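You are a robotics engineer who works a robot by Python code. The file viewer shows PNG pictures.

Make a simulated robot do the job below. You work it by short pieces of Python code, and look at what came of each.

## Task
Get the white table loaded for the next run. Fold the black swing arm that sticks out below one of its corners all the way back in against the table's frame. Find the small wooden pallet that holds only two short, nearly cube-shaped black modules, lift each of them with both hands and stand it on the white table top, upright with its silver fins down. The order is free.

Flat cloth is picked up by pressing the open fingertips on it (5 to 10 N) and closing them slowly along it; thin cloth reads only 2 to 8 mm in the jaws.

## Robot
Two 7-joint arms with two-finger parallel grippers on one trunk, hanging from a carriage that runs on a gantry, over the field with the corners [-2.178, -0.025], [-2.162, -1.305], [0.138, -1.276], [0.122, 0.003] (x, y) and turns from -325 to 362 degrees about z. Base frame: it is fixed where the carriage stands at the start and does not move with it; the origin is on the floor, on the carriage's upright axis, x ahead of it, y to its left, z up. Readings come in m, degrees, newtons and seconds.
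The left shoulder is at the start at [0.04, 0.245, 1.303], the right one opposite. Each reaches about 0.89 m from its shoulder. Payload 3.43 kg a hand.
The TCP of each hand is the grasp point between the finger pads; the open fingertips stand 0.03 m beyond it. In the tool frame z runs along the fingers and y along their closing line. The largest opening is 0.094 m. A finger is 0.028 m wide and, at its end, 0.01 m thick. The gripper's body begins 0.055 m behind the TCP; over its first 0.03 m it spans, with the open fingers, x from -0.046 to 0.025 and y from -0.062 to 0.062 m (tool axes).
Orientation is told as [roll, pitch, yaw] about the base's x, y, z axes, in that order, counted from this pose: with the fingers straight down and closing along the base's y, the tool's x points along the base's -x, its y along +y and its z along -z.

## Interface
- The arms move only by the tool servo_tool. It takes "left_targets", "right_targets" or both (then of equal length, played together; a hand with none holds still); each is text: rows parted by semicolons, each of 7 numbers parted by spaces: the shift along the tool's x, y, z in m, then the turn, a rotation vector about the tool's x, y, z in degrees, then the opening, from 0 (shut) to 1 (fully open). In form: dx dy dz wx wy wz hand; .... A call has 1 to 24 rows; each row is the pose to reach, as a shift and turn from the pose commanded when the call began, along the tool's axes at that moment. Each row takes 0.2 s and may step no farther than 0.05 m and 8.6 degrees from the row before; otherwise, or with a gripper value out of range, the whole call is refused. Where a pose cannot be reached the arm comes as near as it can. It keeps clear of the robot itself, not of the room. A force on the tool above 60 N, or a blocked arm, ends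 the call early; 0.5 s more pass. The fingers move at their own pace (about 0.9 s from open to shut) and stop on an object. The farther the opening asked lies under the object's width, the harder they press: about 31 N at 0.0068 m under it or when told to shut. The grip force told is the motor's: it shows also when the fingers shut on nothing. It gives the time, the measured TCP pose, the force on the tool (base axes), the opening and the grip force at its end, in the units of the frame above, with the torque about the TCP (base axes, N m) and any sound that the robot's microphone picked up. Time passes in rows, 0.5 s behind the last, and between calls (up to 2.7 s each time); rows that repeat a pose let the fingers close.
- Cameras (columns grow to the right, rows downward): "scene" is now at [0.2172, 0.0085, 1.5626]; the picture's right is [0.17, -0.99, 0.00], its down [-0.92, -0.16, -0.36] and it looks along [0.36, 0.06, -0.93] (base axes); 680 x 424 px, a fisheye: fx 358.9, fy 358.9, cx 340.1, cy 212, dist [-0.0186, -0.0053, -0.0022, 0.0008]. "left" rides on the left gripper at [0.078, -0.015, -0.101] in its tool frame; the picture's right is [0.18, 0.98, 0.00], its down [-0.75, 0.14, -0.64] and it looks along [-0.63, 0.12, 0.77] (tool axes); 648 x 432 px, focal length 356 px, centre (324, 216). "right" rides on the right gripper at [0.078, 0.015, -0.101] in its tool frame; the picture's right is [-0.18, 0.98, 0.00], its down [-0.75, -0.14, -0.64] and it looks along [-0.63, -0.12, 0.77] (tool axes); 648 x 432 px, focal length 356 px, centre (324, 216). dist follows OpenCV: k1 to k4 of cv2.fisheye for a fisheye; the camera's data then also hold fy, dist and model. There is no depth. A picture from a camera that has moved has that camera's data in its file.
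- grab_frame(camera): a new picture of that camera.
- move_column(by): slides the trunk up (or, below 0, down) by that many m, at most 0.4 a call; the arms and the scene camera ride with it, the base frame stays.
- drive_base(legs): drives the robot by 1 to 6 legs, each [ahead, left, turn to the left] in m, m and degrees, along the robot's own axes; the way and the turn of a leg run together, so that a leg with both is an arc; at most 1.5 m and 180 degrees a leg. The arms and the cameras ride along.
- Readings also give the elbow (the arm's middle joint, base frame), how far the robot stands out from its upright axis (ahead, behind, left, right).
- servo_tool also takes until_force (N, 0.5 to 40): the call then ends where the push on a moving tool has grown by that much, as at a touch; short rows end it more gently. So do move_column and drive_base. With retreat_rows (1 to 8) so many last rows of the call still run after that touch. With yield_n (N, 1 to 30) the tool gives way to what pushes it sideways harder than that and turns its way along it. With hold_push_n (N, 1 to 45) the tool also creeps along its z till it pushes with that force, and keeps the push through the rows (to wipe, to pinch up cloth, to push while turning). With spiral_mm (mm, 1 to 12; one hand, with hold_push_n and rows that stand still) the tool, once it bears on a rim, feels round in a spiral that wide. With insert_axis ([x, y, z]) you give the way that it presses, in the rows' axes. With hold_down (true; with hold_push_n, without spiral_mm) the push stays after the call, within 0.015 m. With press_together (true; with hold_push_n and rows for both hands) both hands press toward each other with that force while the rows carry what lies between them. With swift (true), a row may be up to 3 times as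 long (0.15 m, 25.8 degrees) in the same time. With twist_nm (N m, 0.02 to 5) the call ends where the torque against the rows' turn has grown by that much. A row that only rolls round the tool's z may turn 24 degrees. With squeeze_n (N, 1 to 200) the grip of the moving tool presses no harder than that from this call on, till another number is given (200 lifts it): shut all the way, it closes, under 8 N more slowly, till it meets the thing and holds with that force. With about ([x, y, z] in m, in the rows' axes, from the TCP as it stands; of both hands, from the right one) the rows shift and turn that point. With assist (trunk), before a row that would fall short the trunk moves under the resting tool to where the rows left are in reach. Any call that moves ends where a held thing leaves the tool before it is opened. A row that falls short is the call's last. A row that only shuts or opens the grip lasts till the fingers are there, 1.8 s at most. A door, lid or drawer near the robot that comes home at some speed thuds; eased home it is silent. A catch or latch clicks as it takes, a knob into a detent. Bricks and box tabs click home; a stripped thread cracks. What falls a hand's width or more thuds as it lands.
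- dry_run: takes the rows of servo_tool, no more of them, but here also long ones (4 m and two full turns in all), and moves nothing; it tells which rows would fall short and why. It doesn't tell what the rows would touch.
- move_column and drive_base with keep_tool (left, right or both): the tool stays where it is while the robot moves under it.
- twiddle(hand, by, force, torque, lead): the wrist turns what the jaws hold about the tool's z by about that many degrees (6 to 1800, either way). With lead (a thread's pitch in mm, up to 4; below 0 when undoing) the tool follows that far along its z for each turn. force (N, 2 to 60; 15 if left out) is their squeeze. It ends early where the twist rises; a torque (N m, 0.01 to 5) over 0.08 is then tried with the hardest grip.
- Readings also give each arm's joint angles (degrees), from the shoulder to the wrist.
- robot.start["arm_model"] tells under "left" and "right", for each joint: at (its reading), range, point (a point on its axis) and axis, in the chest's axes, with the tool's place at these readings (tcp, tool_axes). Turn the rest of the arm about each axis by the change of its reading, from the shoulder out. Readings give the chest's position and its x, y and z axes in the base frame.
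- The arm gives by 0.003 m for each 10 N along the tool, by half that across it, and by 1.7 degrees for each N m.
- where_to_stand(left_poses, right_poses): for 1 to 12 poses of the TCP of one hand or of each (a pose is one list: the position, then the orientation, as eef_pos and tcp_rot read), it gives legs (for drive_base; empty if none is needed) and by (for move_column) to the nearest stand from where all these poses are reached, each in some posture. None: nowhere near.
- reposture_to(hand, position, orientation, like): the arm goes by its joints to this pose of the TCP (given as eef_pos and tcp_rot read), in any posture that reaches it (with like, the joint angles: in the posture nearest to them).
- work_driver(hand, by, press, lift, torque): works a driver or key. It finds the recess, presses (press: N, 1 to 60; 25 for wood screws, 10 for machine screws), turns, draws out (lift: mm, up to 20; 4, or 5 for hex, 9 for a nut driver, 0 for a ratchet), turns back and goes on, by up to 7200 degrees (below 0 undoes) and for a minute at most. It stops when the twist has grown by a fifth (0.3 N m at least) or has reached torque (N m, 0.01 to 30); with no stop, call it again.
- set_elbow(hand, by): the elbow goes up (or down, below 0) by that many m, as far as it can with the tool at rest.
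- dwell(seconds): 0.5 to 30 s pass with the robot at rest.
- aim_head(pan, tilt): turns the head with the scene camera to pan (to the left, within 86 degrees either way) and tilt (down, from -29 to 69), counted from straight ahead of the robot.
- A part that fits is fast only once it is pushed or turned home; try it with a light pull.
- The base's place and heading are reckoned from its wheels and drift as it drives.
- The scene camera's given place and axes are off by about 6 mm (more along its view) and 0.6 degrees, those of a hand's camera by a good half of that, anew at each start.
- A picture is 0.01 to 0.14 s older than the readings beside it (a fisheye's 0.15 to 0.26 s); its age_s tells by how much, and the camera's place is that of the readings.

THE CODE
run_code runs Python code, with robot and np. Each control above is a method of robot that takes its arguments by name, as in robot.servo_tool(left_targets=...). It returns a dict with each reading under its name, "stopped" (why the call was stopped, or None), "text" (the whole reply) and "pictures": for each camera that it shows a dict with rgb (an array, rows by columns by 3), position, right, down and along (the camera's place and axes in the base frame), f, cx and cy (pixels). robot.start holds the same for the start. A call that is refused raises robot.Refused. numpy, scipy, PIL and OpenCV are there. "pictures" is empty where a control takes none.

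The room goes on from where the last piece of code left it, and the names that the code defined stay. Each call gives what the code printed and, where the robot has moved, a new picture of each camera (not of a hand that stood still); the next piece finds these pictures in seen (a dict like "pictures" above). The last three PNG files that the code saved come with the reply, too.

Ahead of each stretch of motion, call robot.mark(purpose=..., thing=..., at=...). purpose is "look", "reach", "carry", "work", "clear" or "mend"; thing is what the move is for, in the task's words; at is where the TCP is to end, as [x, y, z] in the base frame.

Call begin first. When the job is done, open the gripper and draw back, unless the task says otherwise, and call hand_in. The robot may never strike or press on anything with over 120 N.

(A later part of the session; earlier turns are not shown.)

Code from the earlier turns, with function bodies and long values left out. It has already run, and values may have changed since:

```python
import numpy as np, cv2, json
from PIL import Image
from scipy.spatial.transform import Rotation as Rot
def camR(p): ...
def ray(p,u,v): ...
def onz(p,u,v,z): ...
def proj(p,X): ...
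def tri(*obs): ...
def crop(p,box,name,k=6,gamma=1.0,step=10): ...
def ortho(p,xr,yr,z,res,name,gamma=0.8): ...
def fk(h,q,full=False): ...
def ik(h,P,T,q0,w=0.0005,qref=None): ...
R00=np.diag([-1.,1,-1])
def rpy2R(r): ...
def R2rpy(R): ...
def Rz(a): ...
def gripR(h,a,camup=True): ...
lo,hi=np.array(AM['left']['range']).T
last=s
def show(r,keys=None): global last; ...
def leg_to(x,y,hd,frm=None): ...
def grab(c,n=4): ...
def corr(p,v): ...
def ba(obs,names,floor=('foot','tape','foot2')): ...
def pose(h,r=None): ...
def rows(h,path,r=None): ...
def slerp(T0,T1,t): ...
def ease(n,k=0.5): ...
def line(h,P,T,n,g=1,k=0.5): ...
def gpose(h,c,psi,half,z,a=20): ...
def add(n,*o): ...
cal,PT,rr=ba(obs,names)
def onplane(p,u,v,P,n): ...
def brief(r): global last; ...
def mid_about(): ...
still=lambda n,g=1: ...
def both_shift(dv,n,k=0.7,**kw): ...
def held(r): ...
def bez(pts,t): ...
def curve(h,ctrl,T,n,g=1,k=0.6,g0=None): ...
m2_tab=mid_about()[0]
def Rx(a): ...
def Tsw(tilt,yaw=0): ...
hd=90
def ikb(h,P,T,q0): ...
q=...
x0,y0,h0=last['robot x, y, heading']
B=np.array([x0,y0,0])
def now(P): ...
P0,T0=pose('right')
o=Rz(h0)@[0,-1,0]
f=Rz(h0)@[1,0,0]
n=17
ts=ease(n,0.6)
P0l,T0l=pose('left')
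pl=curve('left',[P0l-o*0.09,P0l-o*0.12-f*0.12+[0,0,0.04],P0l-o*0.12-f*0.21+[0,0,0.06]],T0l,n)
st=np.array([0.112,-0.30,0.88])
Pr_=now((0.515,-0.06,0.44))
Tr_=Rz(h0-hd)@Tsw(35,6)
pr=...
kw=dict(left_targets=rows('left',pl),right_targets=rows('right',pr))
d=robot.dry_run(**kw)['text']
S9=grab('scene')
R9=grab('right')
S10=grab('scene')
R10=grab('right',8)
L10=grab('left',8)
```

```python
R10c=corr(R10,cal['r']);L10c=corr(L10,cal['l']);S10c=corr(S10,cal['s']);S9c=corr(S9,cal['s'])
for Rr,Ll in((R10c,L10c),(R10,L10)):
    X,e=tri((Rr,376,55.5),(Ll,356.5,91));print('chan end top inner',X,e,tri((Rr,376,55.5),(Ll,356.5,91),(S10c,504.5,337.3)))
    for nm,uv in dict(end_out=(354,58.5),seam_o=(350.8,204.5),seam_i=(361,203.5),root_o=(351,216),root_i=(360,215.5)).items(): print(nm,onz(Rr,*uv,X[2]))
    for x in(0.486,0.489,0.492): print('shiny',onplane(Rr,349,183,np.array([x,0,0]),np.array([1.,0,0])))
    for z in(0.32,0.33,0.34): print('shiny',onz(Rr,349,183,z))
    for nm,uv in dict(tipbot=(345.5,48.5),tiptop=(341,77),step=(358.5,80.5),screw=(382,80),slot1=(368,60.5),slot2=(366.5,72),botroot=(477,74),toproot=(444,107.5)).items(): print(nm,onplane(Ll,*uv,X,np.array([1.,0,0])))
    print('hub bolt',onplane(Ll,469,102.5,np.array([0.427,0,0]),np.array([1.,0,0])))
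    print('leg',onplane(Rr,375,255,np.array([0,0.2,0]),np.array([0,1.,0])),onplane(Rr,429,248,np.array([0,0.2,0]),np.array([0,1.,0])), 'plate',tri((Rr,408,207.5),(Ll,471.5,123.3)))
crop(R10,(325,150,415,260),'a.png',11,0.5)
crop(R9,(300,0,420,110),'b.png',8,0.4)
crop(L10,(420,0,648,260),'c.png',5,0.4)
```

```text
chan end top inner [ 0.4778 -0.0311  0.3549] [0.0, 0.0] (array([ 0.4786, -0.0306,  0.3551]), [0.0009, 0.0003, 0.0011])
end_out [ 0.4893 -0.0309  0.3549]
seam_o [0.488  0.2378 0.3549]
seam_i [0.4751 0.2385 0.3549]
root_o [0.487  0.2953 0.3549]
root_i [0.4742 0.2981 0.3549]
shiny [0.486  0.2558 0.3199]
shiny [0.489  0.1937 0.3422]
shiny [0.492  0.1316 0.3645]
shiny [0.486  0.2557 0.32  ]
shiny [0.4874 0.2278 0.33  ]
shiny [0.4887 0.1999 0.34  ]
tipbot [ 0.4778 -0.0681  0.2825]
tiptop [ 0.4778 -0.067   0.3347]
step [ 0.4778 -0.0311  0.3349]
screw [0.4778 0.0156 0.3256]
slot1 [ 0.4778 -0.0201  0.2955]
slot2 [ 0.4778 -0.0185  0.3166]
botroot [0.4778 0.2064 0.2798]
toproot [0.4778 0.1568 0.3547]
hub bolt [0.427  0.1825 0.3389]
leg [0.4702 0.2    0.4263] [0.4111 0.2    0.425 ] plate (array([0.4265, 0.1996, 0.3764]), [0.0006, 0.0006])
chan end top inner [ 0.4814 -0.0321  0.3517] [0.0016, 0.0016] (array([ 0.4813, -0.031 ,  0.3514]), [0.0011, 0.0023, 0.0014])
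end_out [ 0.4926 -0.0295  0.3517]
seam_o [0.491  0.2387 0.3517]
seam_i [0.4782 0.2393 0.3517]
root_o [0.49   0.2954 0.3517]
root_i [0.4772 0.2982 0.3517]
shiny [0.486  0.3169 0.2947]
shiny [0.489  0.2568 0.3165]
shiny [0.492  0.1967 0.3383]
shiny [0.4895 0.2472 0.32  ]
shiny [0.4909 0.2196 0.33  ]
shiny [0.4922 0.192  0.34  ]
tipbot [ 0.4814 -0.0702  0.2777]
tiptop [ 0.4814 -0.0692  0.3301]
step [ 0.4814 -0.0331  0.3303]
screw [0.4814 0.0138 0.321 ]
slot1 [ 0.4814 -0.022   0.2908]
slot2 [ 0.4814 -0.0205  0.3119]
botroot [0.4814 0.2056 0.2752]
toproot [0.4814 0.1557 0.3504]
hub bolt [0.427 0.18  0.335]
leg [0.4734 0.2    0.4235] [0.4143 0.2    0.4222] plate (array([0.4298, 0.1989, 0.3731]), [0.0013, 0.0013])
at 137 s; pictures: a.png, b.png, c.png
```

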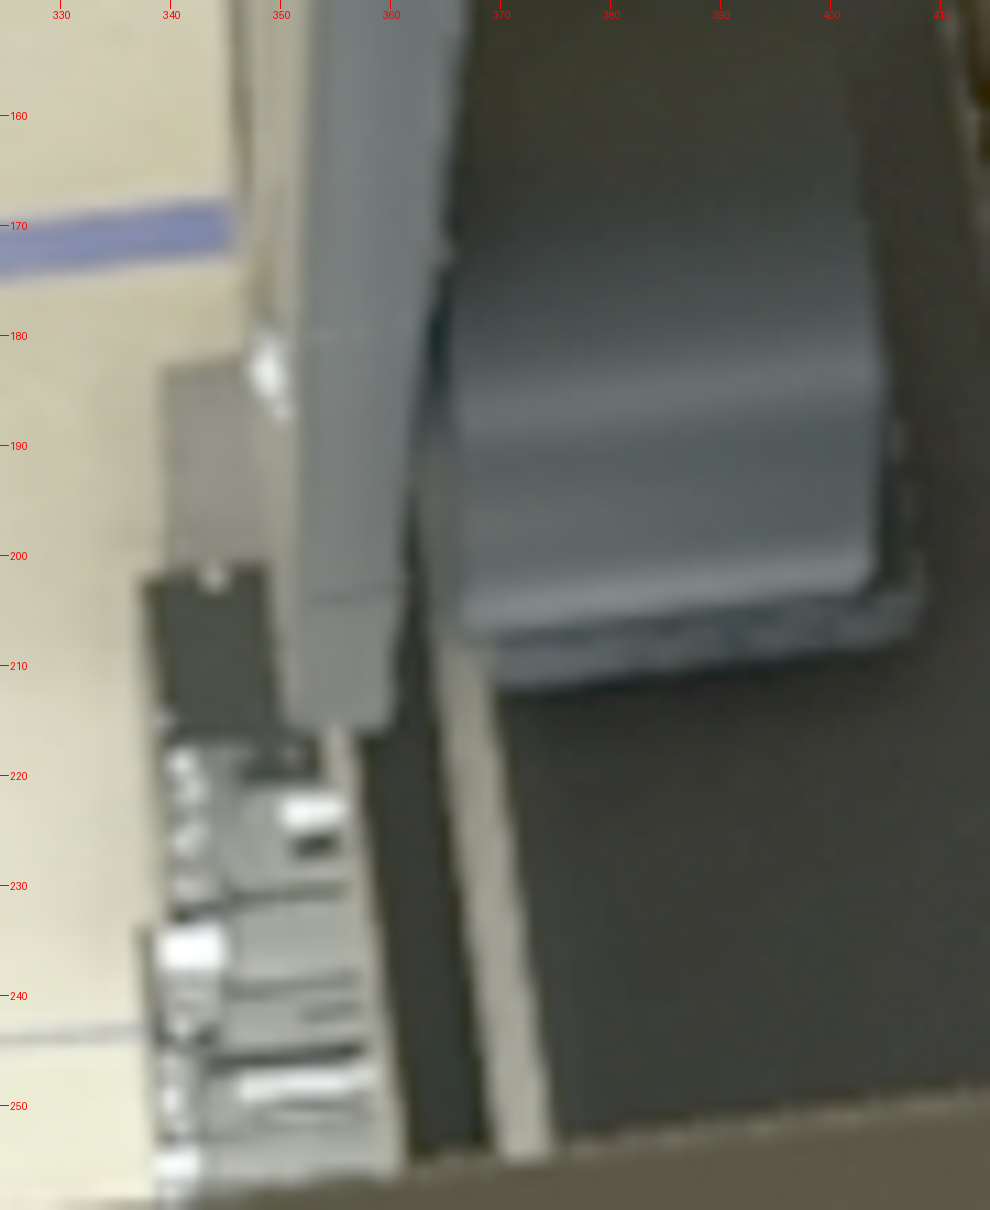

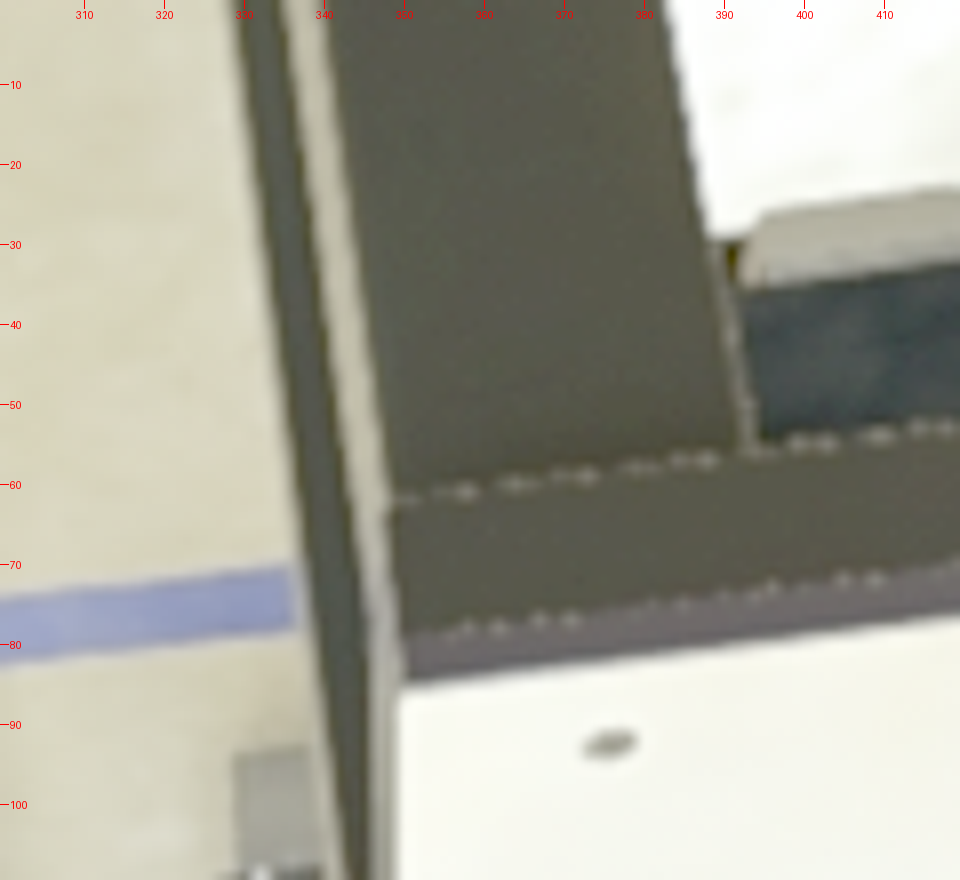

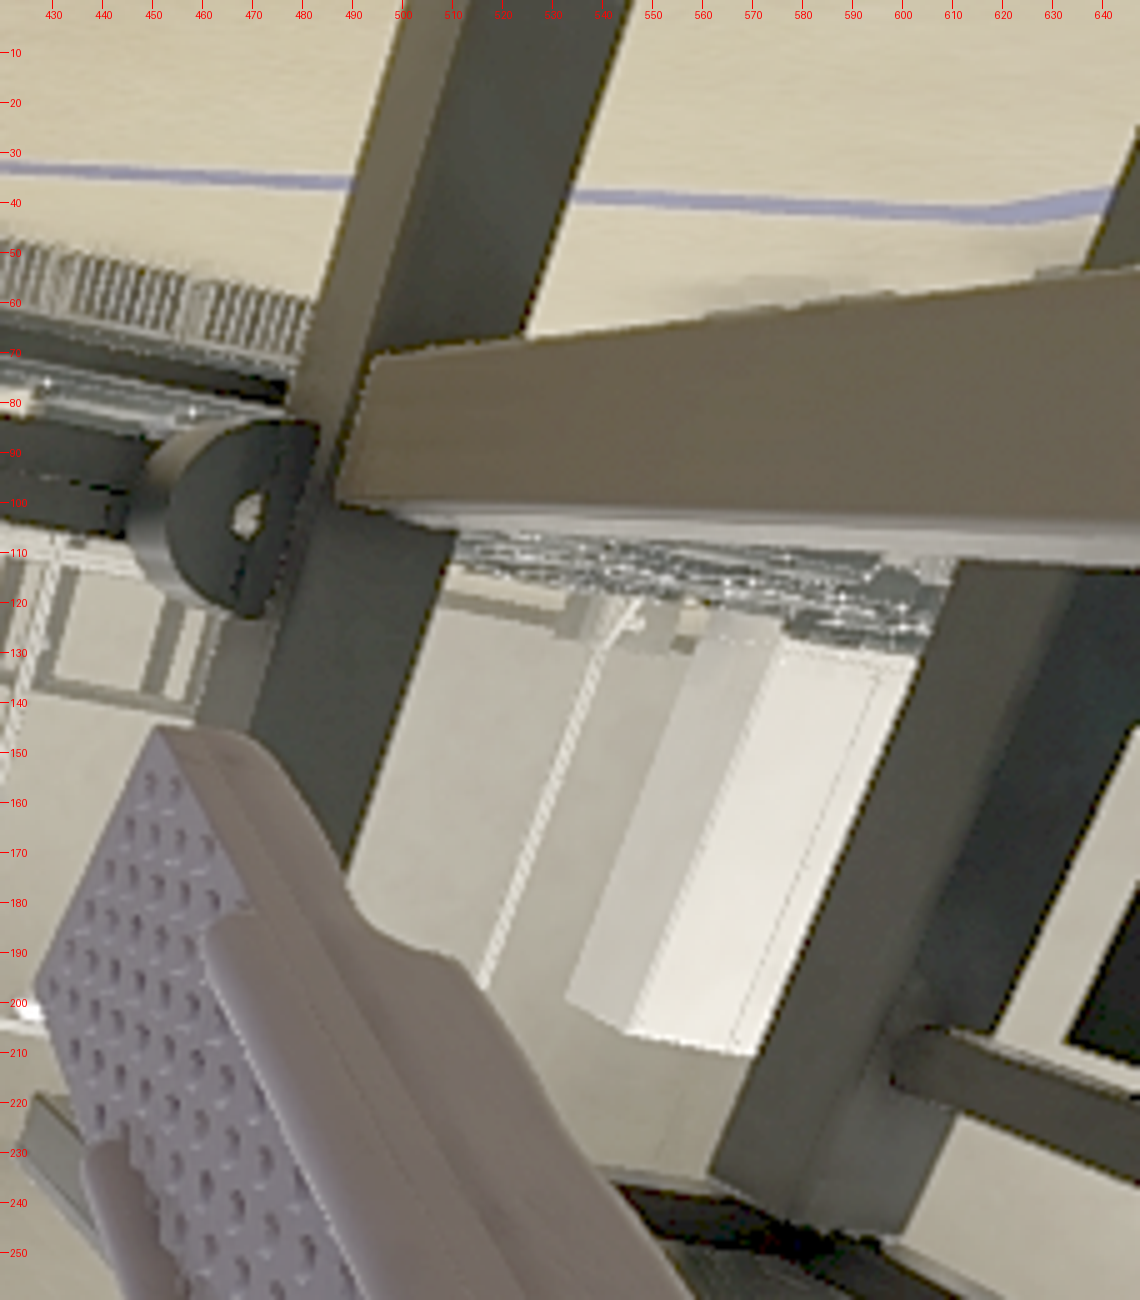

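```python
H=np.array([0.483,0.182,0.338]);ax=Rz(0.7)@[1,0,0]
Pg=np.array([0.4845,0.032,0.363]);Tg=Tsw(0,0.7)
q=np.array(last['right_joint angles']);st=np.array(last['chest position']);hd=89.3
for ph in(0,30,60,90):
    Rr=Rot.from_rotvec(ax*np.radians(ph)).as_matrix();T=Tsw(ph*70/90,0.7)
    P=H+Rr@(Pg+0.02*Tg[:,2]-H)-0.02*T[:,2]
    q,e,er=ikb('right',P,T,q);print(ph,P,q.round(0),round(e,3),round(er,1),'cam',P+T@[0.078,0.015,-0.101])
pr=curve('right',[[0.486,0.02,0.44],Pg],Tg,8,g=0.5,g0=1,k=0.8)
d=robot.dry_run(right_targets=rows('right',pr))['text'];print(d)
if 'every row' in d:
    robot.mark(purpose='reach',thing='black swing arm',at=[float(x) for x in Pg])
    r=brief(robot.servo_tool(right_targets=rows('right',pr)))
    R11=grab('right');L11=grab('left');crop(L11,(300,0,560,220),'a.png',5,0.5)
```

```text
0 [0.4845 0.032  0.363 ] [ 14.  59. -39. 102. -74. -34. 110.] 0.0 0.0 cam [ 0.4705 -0.0462  0.464 ]
30 [0.4844 0.0417 0.2857] [-22.  38.  -8.  99. -27. -41.  51.] 0.0 0.0 cam [ 0.4707 -0.0701  0.3475]
60 [0.4838 0.0881 0.2243] [-18.  26. -12.  78.  -1. -10.  27.] 0.0 0.0 cam [ 0.4704 -0.039   0.2369]
90 [0.483  0.1582 0.1948] [ 1. 13. -4. 39. -3. 30. 11.] 0.0 0.0 cam [0.4694 0.0364 0.1561]
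every row is in reach
clock: 139.4
left_eef_pos: [-0.1523, -0.1401, 0.4135]
left_tcp_rot: [-0.3, -68.5, 1.0]
left_force: [-0.1, 0.1, -0.6]
left_moment: [-0.01, 0.01, -0.04]
left_finger_gap: 0.0937
left_joint angles: [21.9, 81.8, -94.6, 108.7, -6.2, 42.1, 12.8]
right_eef_pos: [0.4828, 0.0336, 0.3648]
right_tcp_rot: [0.0, -0.1, 90.7]
right_force: [-0.9, -1.0, -0.6]
right_moment: [0.02, -0.03, -0.01]
right_finger_gap: 0.0468
right_joint angles: [21.2, 62.2, -50.2, 102.7, -69.6, -30.8, 112.6]
trunk travel left (down, up): [-0.033, 0.748]
robot x, y, heading: [0.1108, -0.305, 89.2]
chest position: [0.1116, -0.3044, 0.8809]
--
at 139 s; pictures: scene, right, a.png
```

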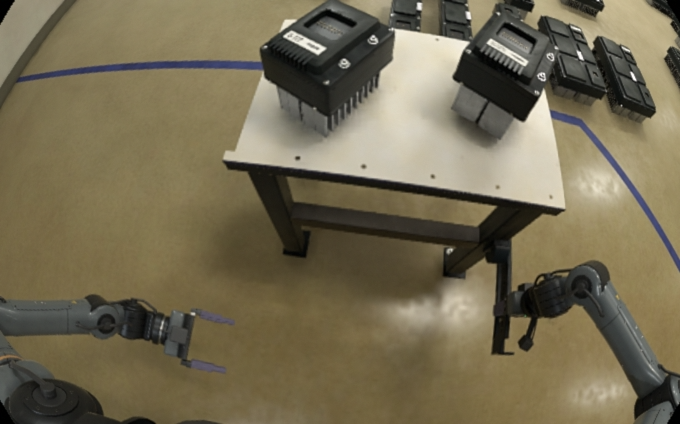

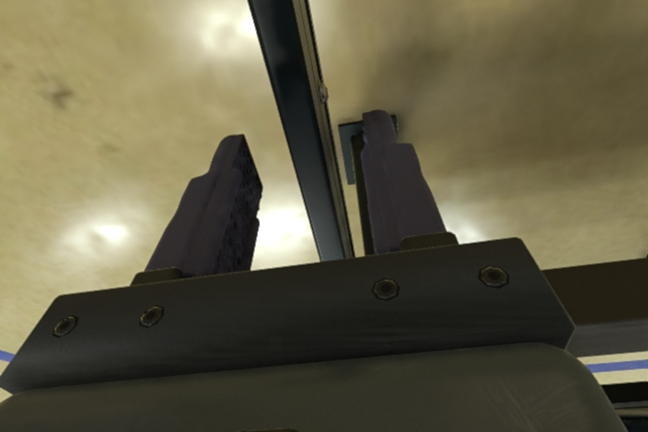

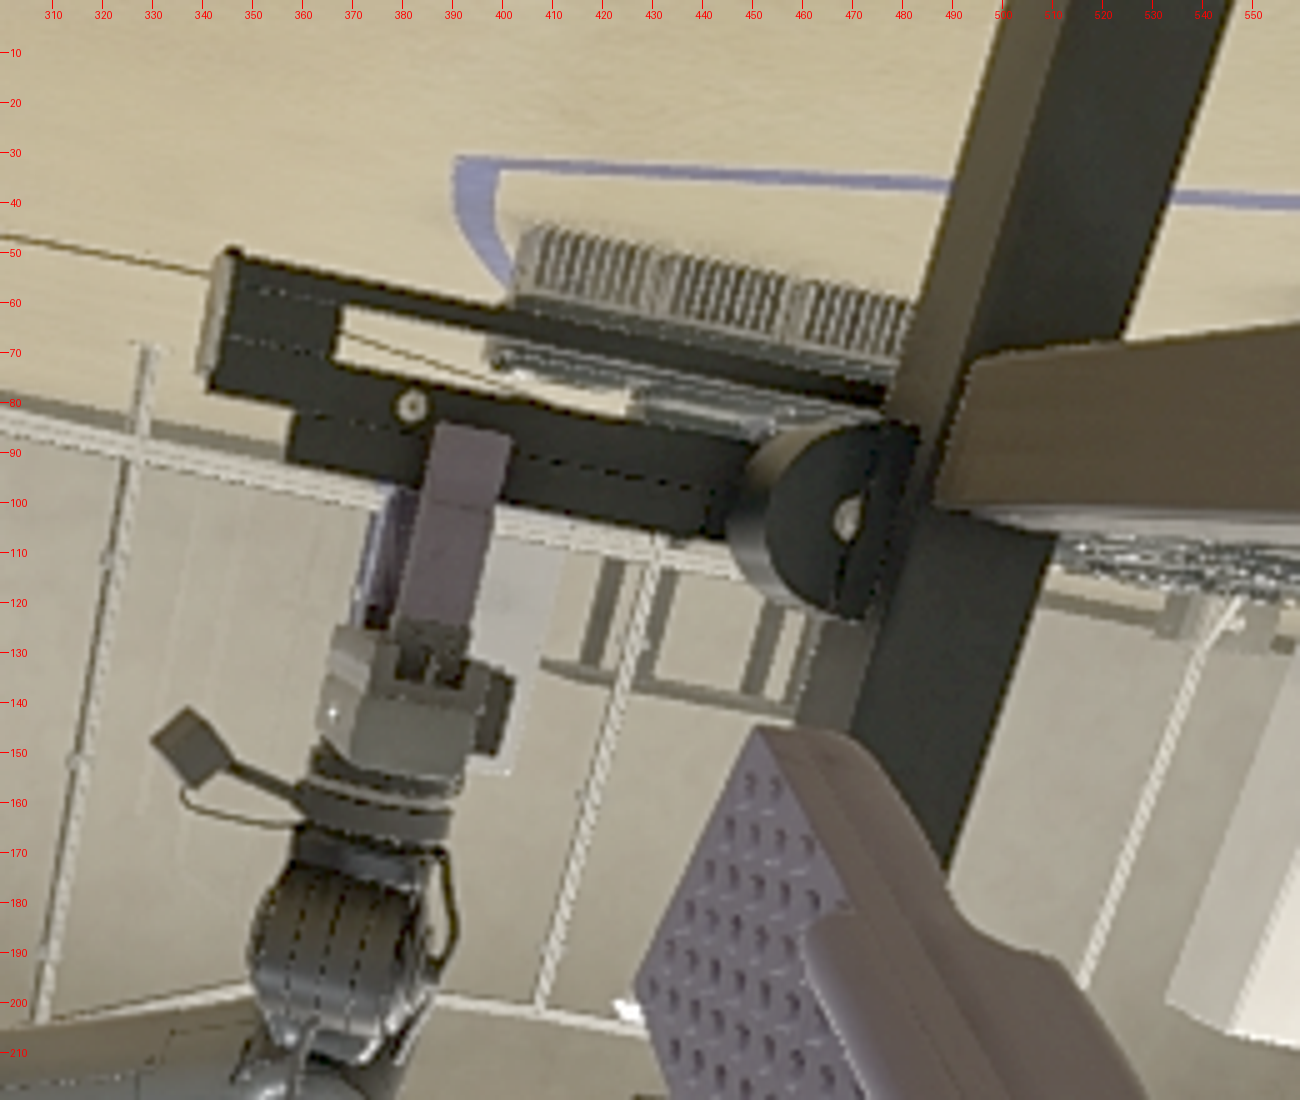

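```python
R11c=corr(R11,cal['r'])
print([onz(R11c,*uv,0.355) for uv in[(249,0),(291,0),(319,258),(342,258)]])
robot.mark(purpose='work',thing='black swing arm',at=[0.483,0.158,0.195])
r=brief(robot.servo_tool(right_targets='0 0 0 0 0 0 0',squeeze_n=30))
Pg,Tg=pose('right')
def arc(ph,k=70/90):
    Rr=Rot.from_rotvec(ax*np.radians(ph)).as_matrix();T=Rot.from_rotvec(ax*np.radians(ph*k)).as_matrix()@Tg
    return H+Rr@(Pg+0.02*Tg[:,2]-H)-0.02*T[:,2],T,0
if 0.006<r['right_finger_gap']<0.018 and np.linalg.norm(r['right_force'])<20:
    r=brief(robot.servo_tool(right_targets=rows('right',[arc(p) for p in np.linspace(1.5,15,10)]),until_force=15))
    L12=grab('left');crop(L12,(300,0,560,220),'a.png',5,0.5)
```

```text
[array([ 0.4897, -0.0298,  0.355 ]), array([ 0.4783, -0.0278,  0.355 ]), array([0.4894, 0.0745, 0.355 ]), array([0.479 , 0.0763, 0.355 ])]
clock: 140.6
left_eef_pos: [-0.1545, -0.1394, 0.4143]
left_tcp_rot: [-0.3, -68.4, 1.0]
left_force: [0.2, 0.0, 0.7]
left_mean force: [0.22, 0.28, -0.05]
left_moment: [0.01, 0.02, 0.01]
left_finger_gap: 0.0937
left_joint angles: [21.9, 81.8, -94.6, 108.6, -6.2, 42.1, 12.8]
right_eef_pos: [0.4801, 0.0339, 0.3658]
right_tcp_rot: [0.0, -0.1, 90.7]
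right_force: [-3.2, 0.1, 5.1]
right_mean force: [-1.94, -0.29, 2.41]
right_moment: [-0.02, -0.08, -0.06]
right_finger_gap: 0.0118
right_joint angles: [21.4, 62.3, -50.2, 103.1, -70.0, -30.9, 113.1]
trunk travel left (down, up): [-0.033, 0.748]
robot x, y, heading: [0.1108, -0.305, 89.2]
chest position: [0.1095, -0.3026, 0.8812]
--
clock: 141.7
left_eef_pos: [-0.1546, -0.139, 0.4134]
left_tcp_rot: [-0.3, -68.5, 0.9]
left_force: [0.2, 0.7, -1.0]
left_moment: [0.03, -0.04, -0.02]
left_finger_gap: 0.0937
left_joint angles: [21.9, 81.8, -94.6, 108.7, -6.3, 42.1, 12.8]
right_eef_pos: [0.4801, 0.0339, 0.3659]
right_tcp_rot: [-0.1, -0.4, 90.7]
right_force: [-0.9, 1.5, -0.7]
right_moment: [-0.08, -0.06, -0.02]
right_finger_gap: 0.0118
right_joint angles: [21.0, 62.4, -50.1, 103.5, -69.6, -31.2, 113.1]
trunk travel left (down, up): [-0.035, 0.746]
robot x, y, heading: [0.1109, -0.305, 89.2]
chest position: [0.1112, -0.3023, 0.8818]
stopped in row 3 (right hand): the force on the tool changed by as much as was asked; the commanded pose now lies on the row's line, as far along as the tool got
--
at 142 s; pictures: scene, right, a.png
```

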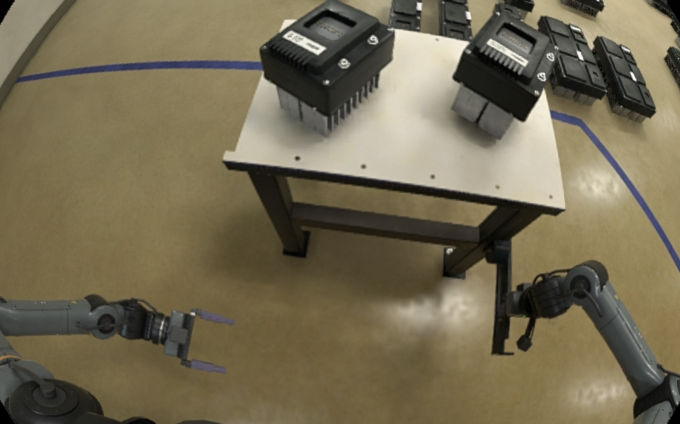

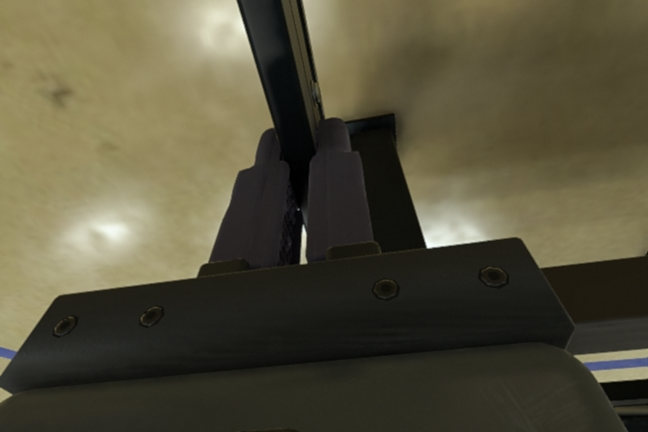

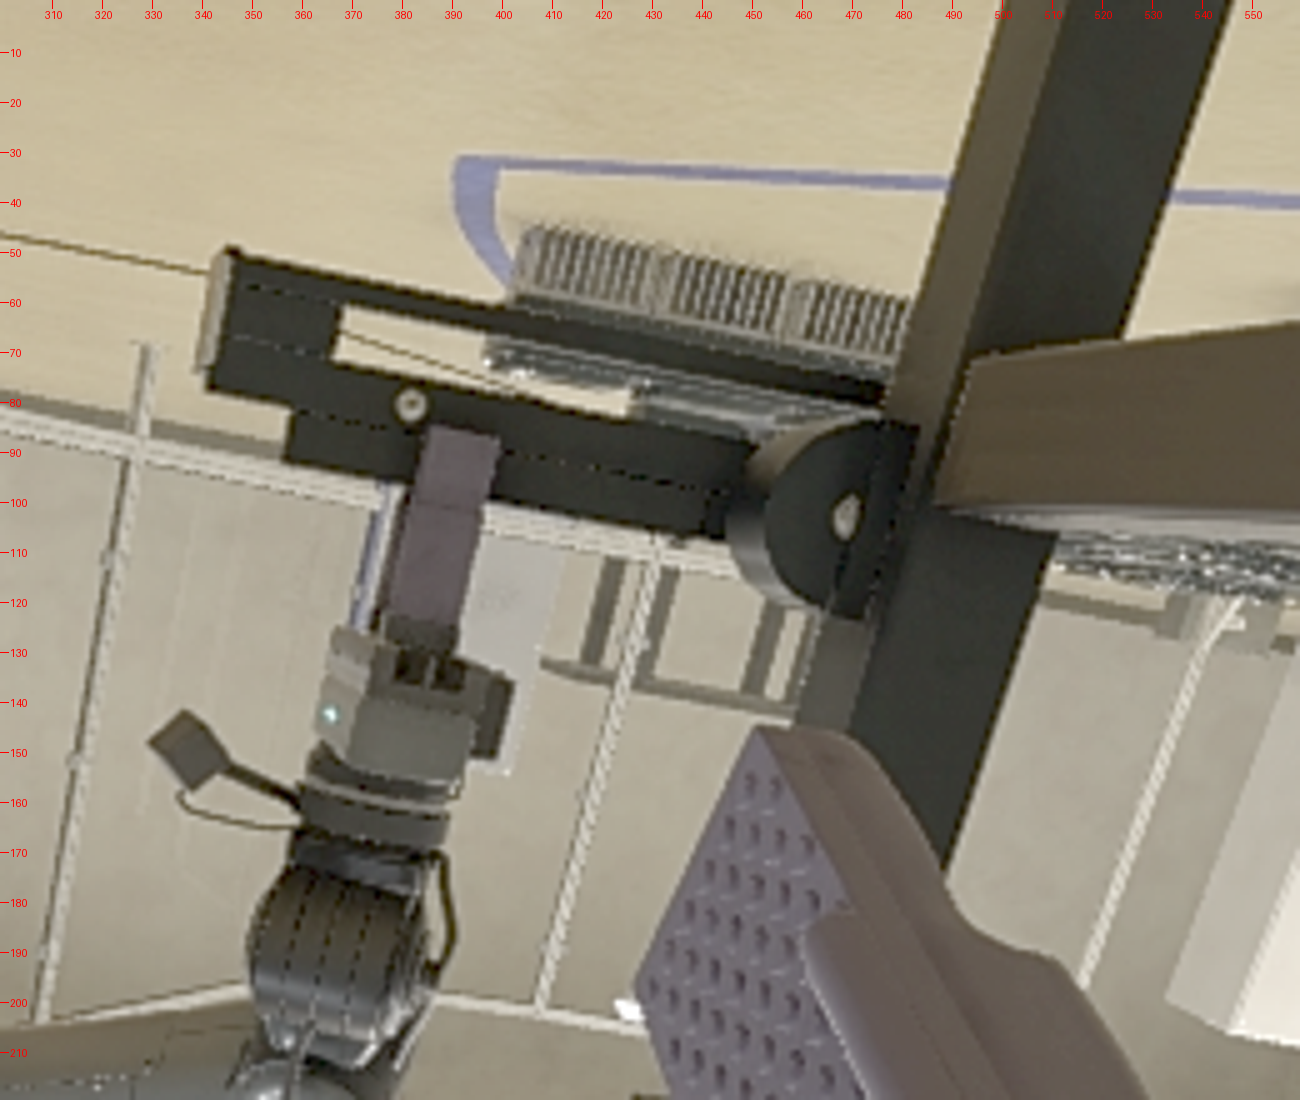

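```python
Pg,Tg=pose('right')
robot.mark(purpose='work',thing='black swing arm',at=[float(x) for x in arc(-15,0.3)[0]])
r=brief(robot.servo_tool(right_targets=rows('right',[arc(-p,0.3) for p in np.linspace(1.5,15,10)]),until_force=15))
L12=grab('left');crop(L12,(300,0,560,220),'a.png',5,0.5)
```

```text
clock: 142.8
left_eef_pos: [-0.1543, -0.1396, 0.4132]
left_tcp_rot: [-0.3, -68.4, 1.0]
left_force: [-0.1, 0.0, 0.2]
left_moment: [0.01, -0.03, 0.0]
left_finger_gap: 0.0937
left_joint angles: [21.9, 81.8, -94.6, 108.6, -6.2, 42.1, 12.8]
right_eef_pos: [0.4801, 0.034, 0.3659]
right_tcp_rot: [0.0, -0.1, 90.7]
right_force: [-0.9, -0.2, -0.3]
right_moment: [-0.08, -0.06, -0.11]
right_finger_gap: 0.0119
right_joint angles: [21.3, 62.0, -50.0, 103.0, -70.2, -31.0, 113.1]
trunk travel left (down, up): [-0.034, 0.747]
robot x, y, heading: [0.1108, -0.305, 89.2]
chest position: [0.1098, -0.3032, 0.8808]
stopped in row 3 (right hand): the force on the tool changed by as much as was asked; the commanded pose now lies on the row's line, as far along as the tool got
--
at 143 s; pictures: scene, a.png
```

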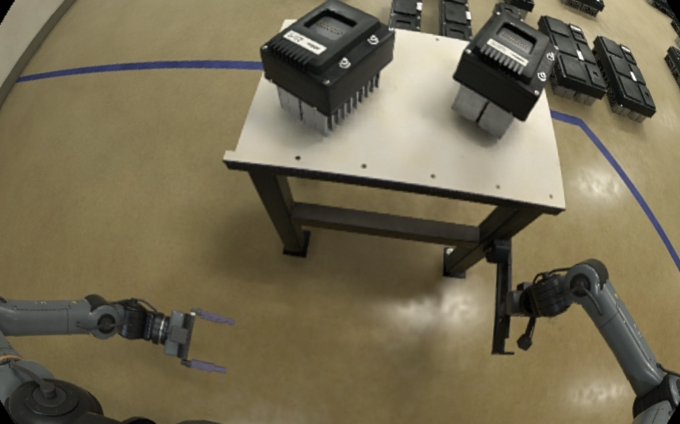

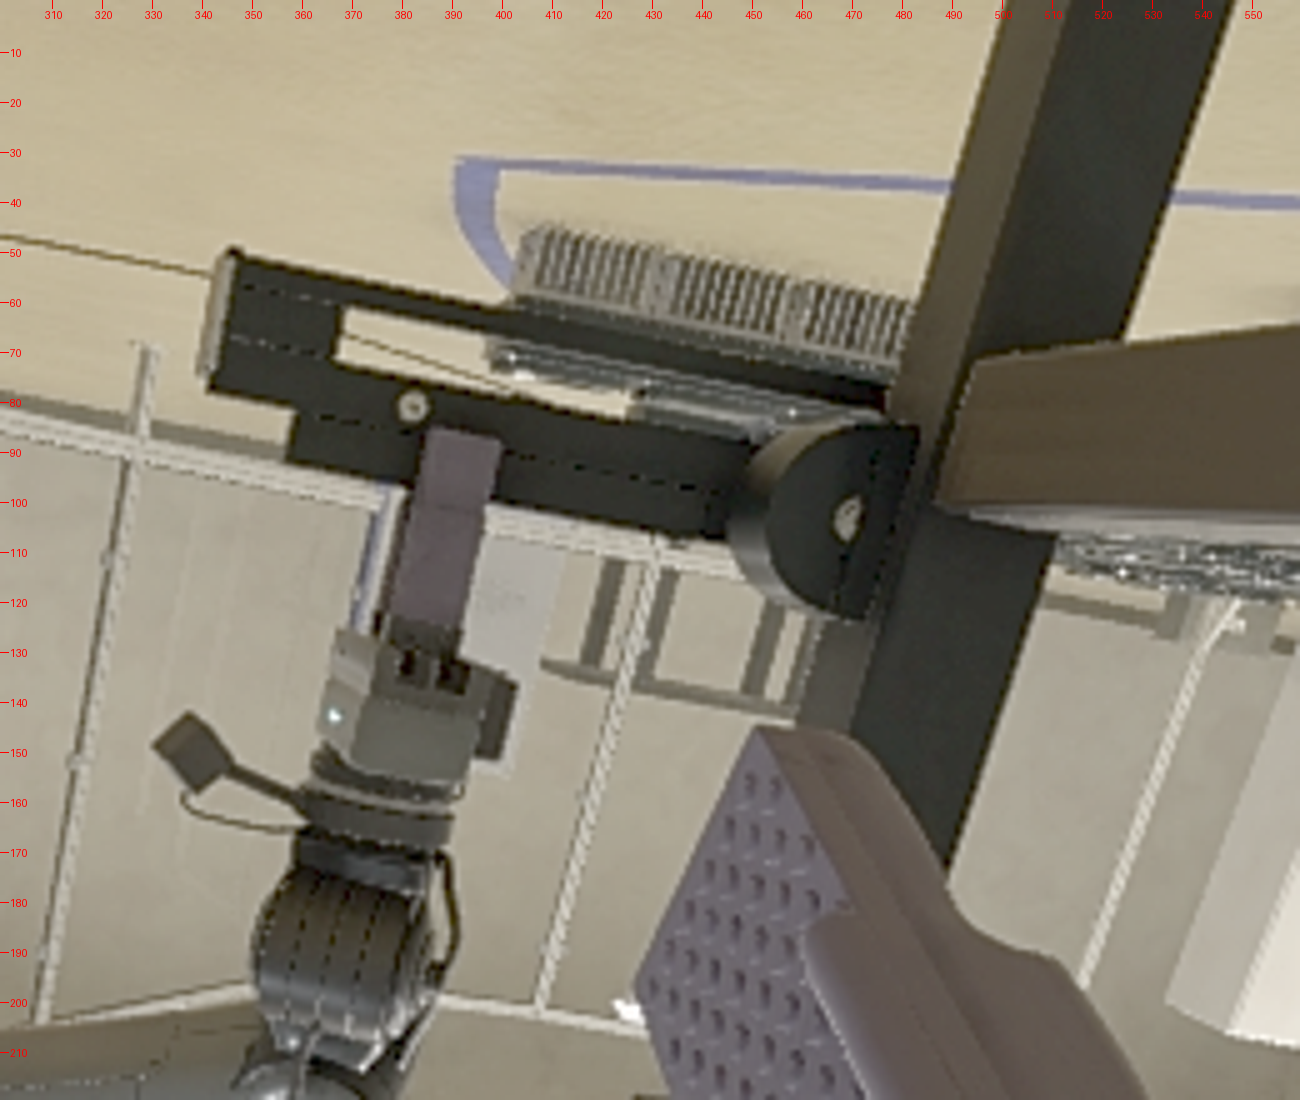

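```python
R13=grab('right',8);S13=grab('scene',8);L13=grab('left',8)
R13c=corr(R13,cal['r'])
def edges(p,row,a,b):
    g=p['rgb'][row,a:b].astype(float).mean(1);return a+np.argmin(np.diff(g))+.5
for p,pc in((R11,R11c),(R13,R13c)):
    print([onz(pc,edges(p,row,225,300),row,0.355) for row in(2,50,100)],p['position'])
print(onz(R11c,338,125,0.005),onz(R11c,398,115.5,0.005),onz(R13c,395,113.5,0.005))
A=crop(S10,(470,220,530,365),'t.png',8,0.45);Bm=crop(S13,(470,220,530,365),'t.png',8,0.45);Cm=crop(S9,(415,240,475,385),'t.png',8,0.45)
W=Image.new('RGB',(1440,1160));W.paste(A,(0,0));W.paste(Bm,(480,0));W.paste(Cm,(960,0));W.save('a.png')
crop(L13,(420,55,520,145),'b.png',12,0.35)
A=crop(R11,(220,0,440,270),'t.png',3,0.45,20);Bm=crop(R13,(220,0,440,270),'t.png',3,0.45,20)
W=Image.new('RGB',(1320,810));W.paste(A,(0,0));W.paste(Bm,(660,0));W.save('c.png')
import os;os.remove('t.png')
```

```text
[array([ 0.4902, -0.0294,  0.355 ]), array([ 0.4899, -0.0168,  0.355 ]), array([ 0.4898, -0.0013,  0.355 ])] [ 0.4701 -0.0445  0.4663]
[array([ 0.4905, -0.0299,  0.355 ]), array([ 0.4905, -0.0171,  0.355 ]), array([ 0.4903, -0.0012,  0.355 ])] [ 0.4668 -0.0447  0.4687]
[0.486  0.1806 0.005 ] [0.4027 0.1809 0.005 ] [0.4046 0.178  0.005 ]
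at 143 s; pictures: a.png, b.png, c.png
```

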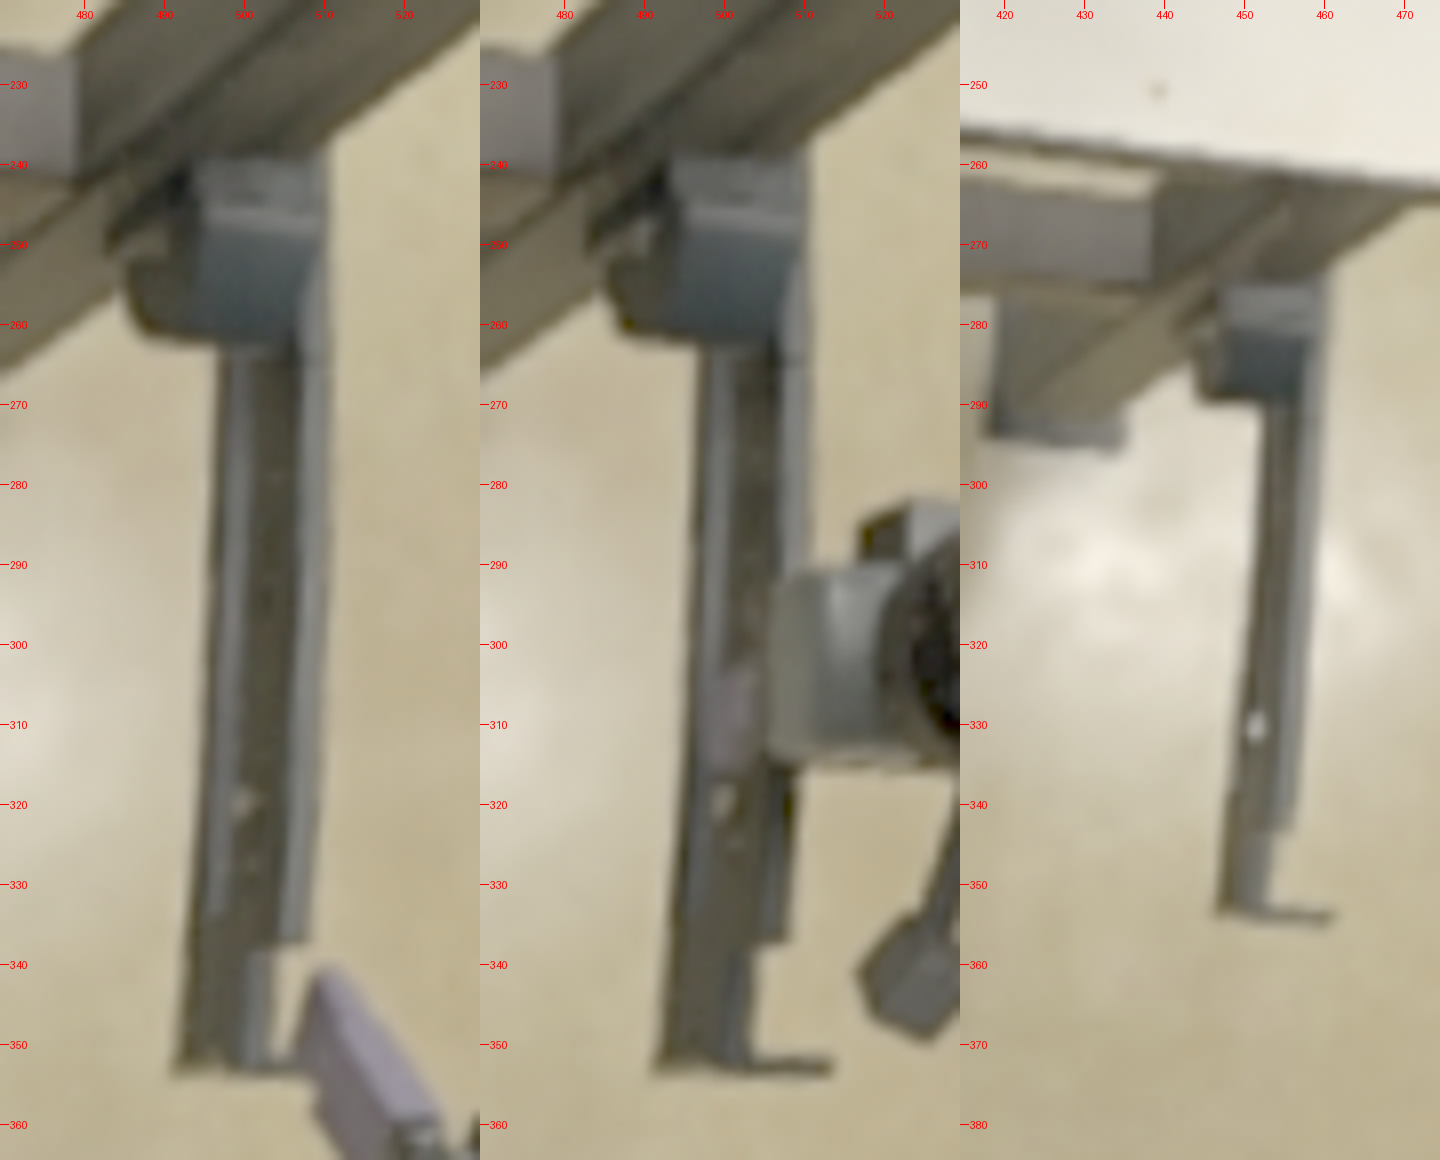

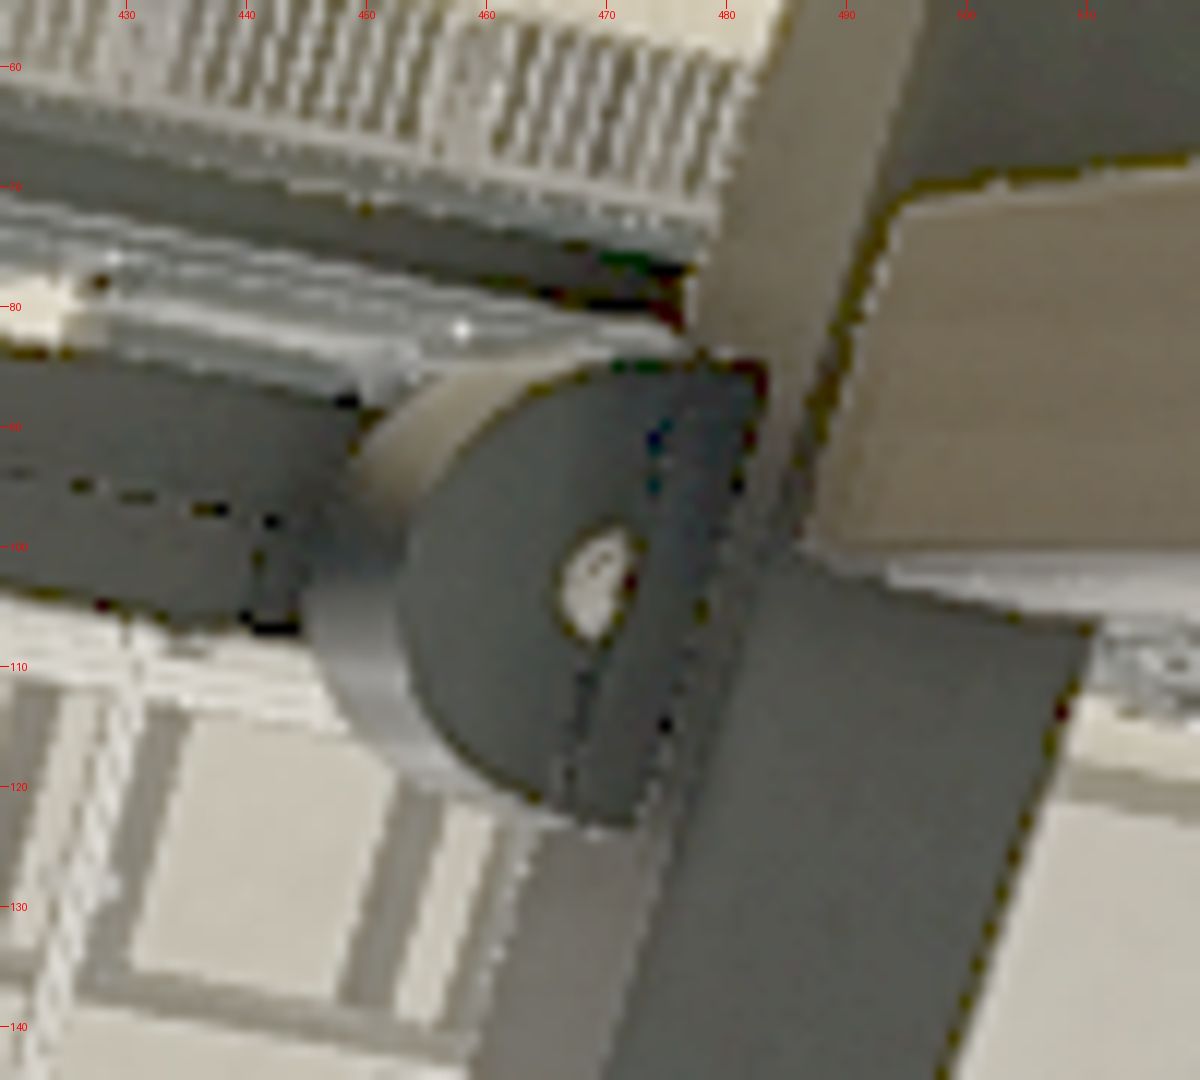

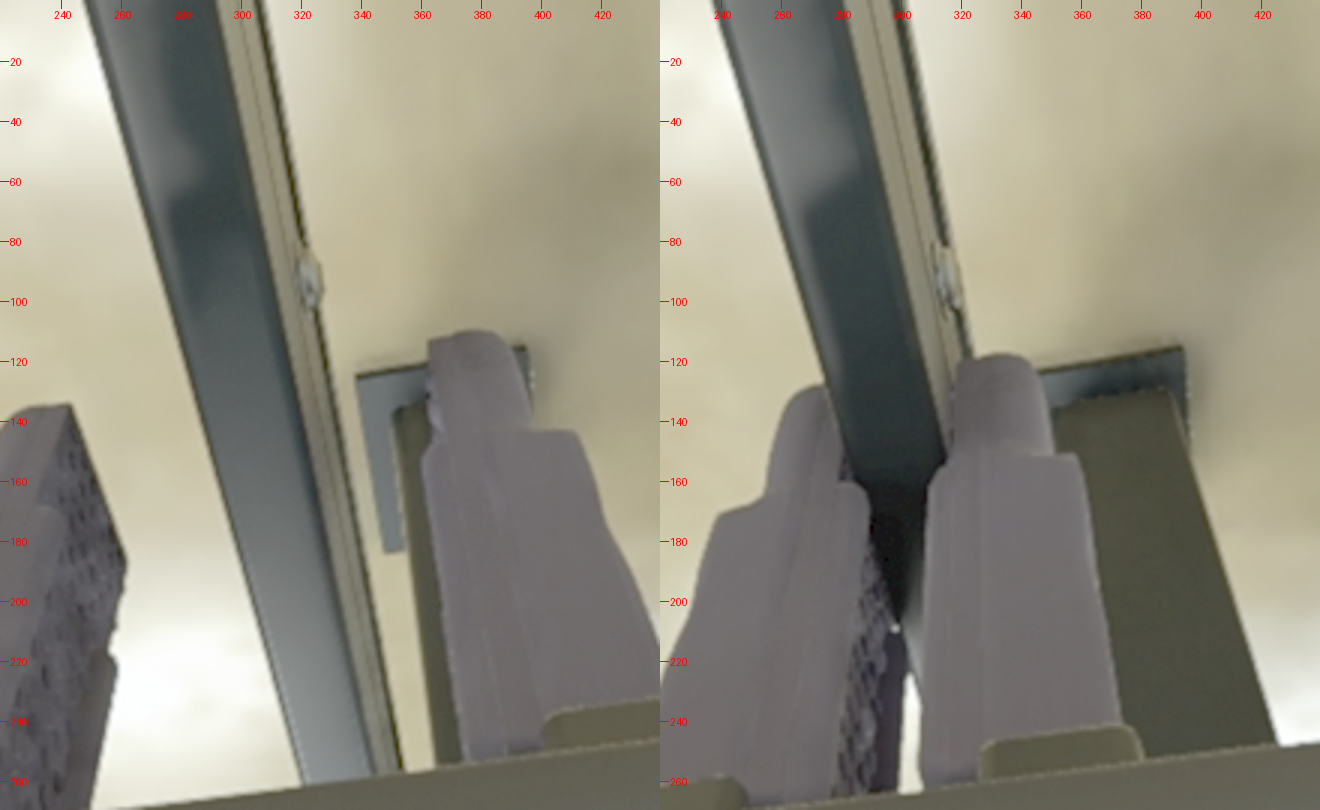

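```python
Pg,Tg=pose('right');Hv=np.array([0.475,0.19,0])
def arcv(ph,Hv=Hv,P=Pg,T=Tg): return Hv+Rz(ph)@(P-Hv),Rz(ph)@T,0
robot.mark(purpose='work',thing='black swing arm',at=[float(x) for x in arcv(-90)[0]])
r=brief(robot.servo_tool(right_targets=rows('right',[arcv(-p) for p in np.linspace(1.5,15,10)]),until_force=15))
```

```text
clock: 144.2
left_eef_pos: [-0.1508, -0.1391, 0.4135]
left_tcp_rot: [-0.3, -68.5, 0.9]
left_force: [-0.2, 0.1, -0.1]
left_moment: [-0.01, -0.01, 0.03]
left_finger_gap: 0.0937
left_joint angles: [21.9, 81.8, -94.6, 108.6, -6.2, 42.1, 12.8]
right_eef_pos: [0.48, 0.034, 0.3661]
right_tcp_rot: [-0.2, 0.5, 89.8]
right_force: [4.9, 0.4, -0.8]
right_moment: [-0.01, 0.16, 0.71]
right_finger_gap: 0.0122
right_joint angles: [21.6, 61.2, -49.9, 102.7, -71.5, -31.3, 114.7]
trunk travel left (down, up): [-0.034, 0.747]
robot x, y, heading: [0.1107, -0.305, 89.2]
chest position: [0.1114, -0.3042, 0.8816]
stopped in row 5 (right hand): the force on the tool changed by as much as was asked; the commanded pose now lies on the row's line, as far along as the tool got
--
at 144 s; pictures: scene, left
```

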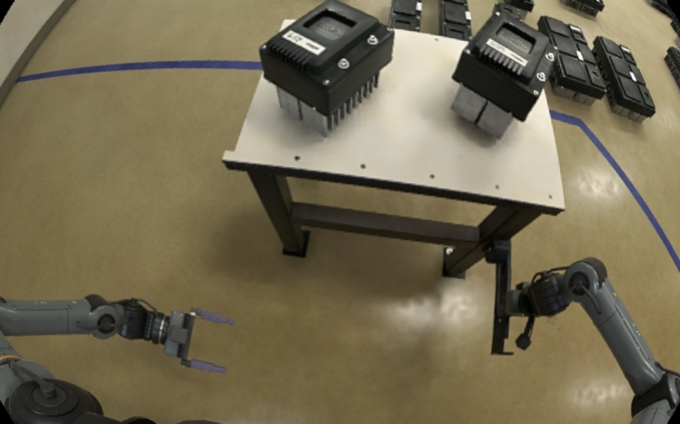

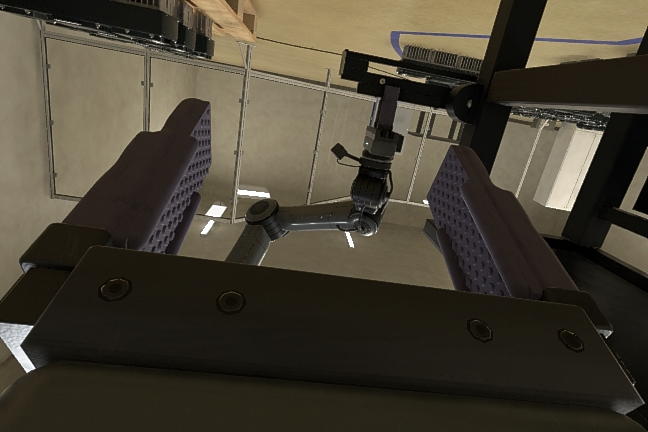

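```python
P1,T1=pose('right');Hv=np.array([0.48,0.2,0])
robot.mark(purpose='work',thing='black swing arm',at=[float(x) for x in arcv(15,Hv,P1,T1)[0]])
path=[(arcv(p,Hv,P1,T1)[0],Rz(p+1.2)@Tg,0) for p in np.linspace(1.5,15,10)]
r=brief(robot.servo_tool(right_targets=rows('right',path),until_force=18))
```

```text
clock: 145.9
left_eef_pos: [-0.1567, -0.1399, 0.414]
left_tcp_rot: [-0.3, -68.3, 1.0]
left_force: [-0.6, -1.1, 0.7]
left_moment: [-0.01, 0.02, -0.02]
left_finger_gap: 0.0937
left_joint angles: [21.9, 81.8, -94.6, 108.7, -6.3, 42.1, 12.8]
right_eef_pos: [0.4803, 0.0339, 0.366]
right_tcp_rot: [0.3, 0.3, 93.2]
right_force: [-8.9, -0.2, -0.6]
right_moment: [-0.07, -0.28, -0.89]
right_finger_gap: 0.0131
right_joint angles: [21.3, 62.4, -49.8, 102.8, -70.3, -30.3, 110.3]
trunk travel left (down, up): [-0.034, 0.747]
robot x, y, heading: [0.1109, -0.305, 89.2]
chest position: [0.1071, -0.304, 0.8814]
stopped in row 6 (right hand): the force on the tool changed by as much as was asked; the commanded pose now lies on the row's line, as far along as the tool got
--
at 146 s; pictures: scene, right, left
```

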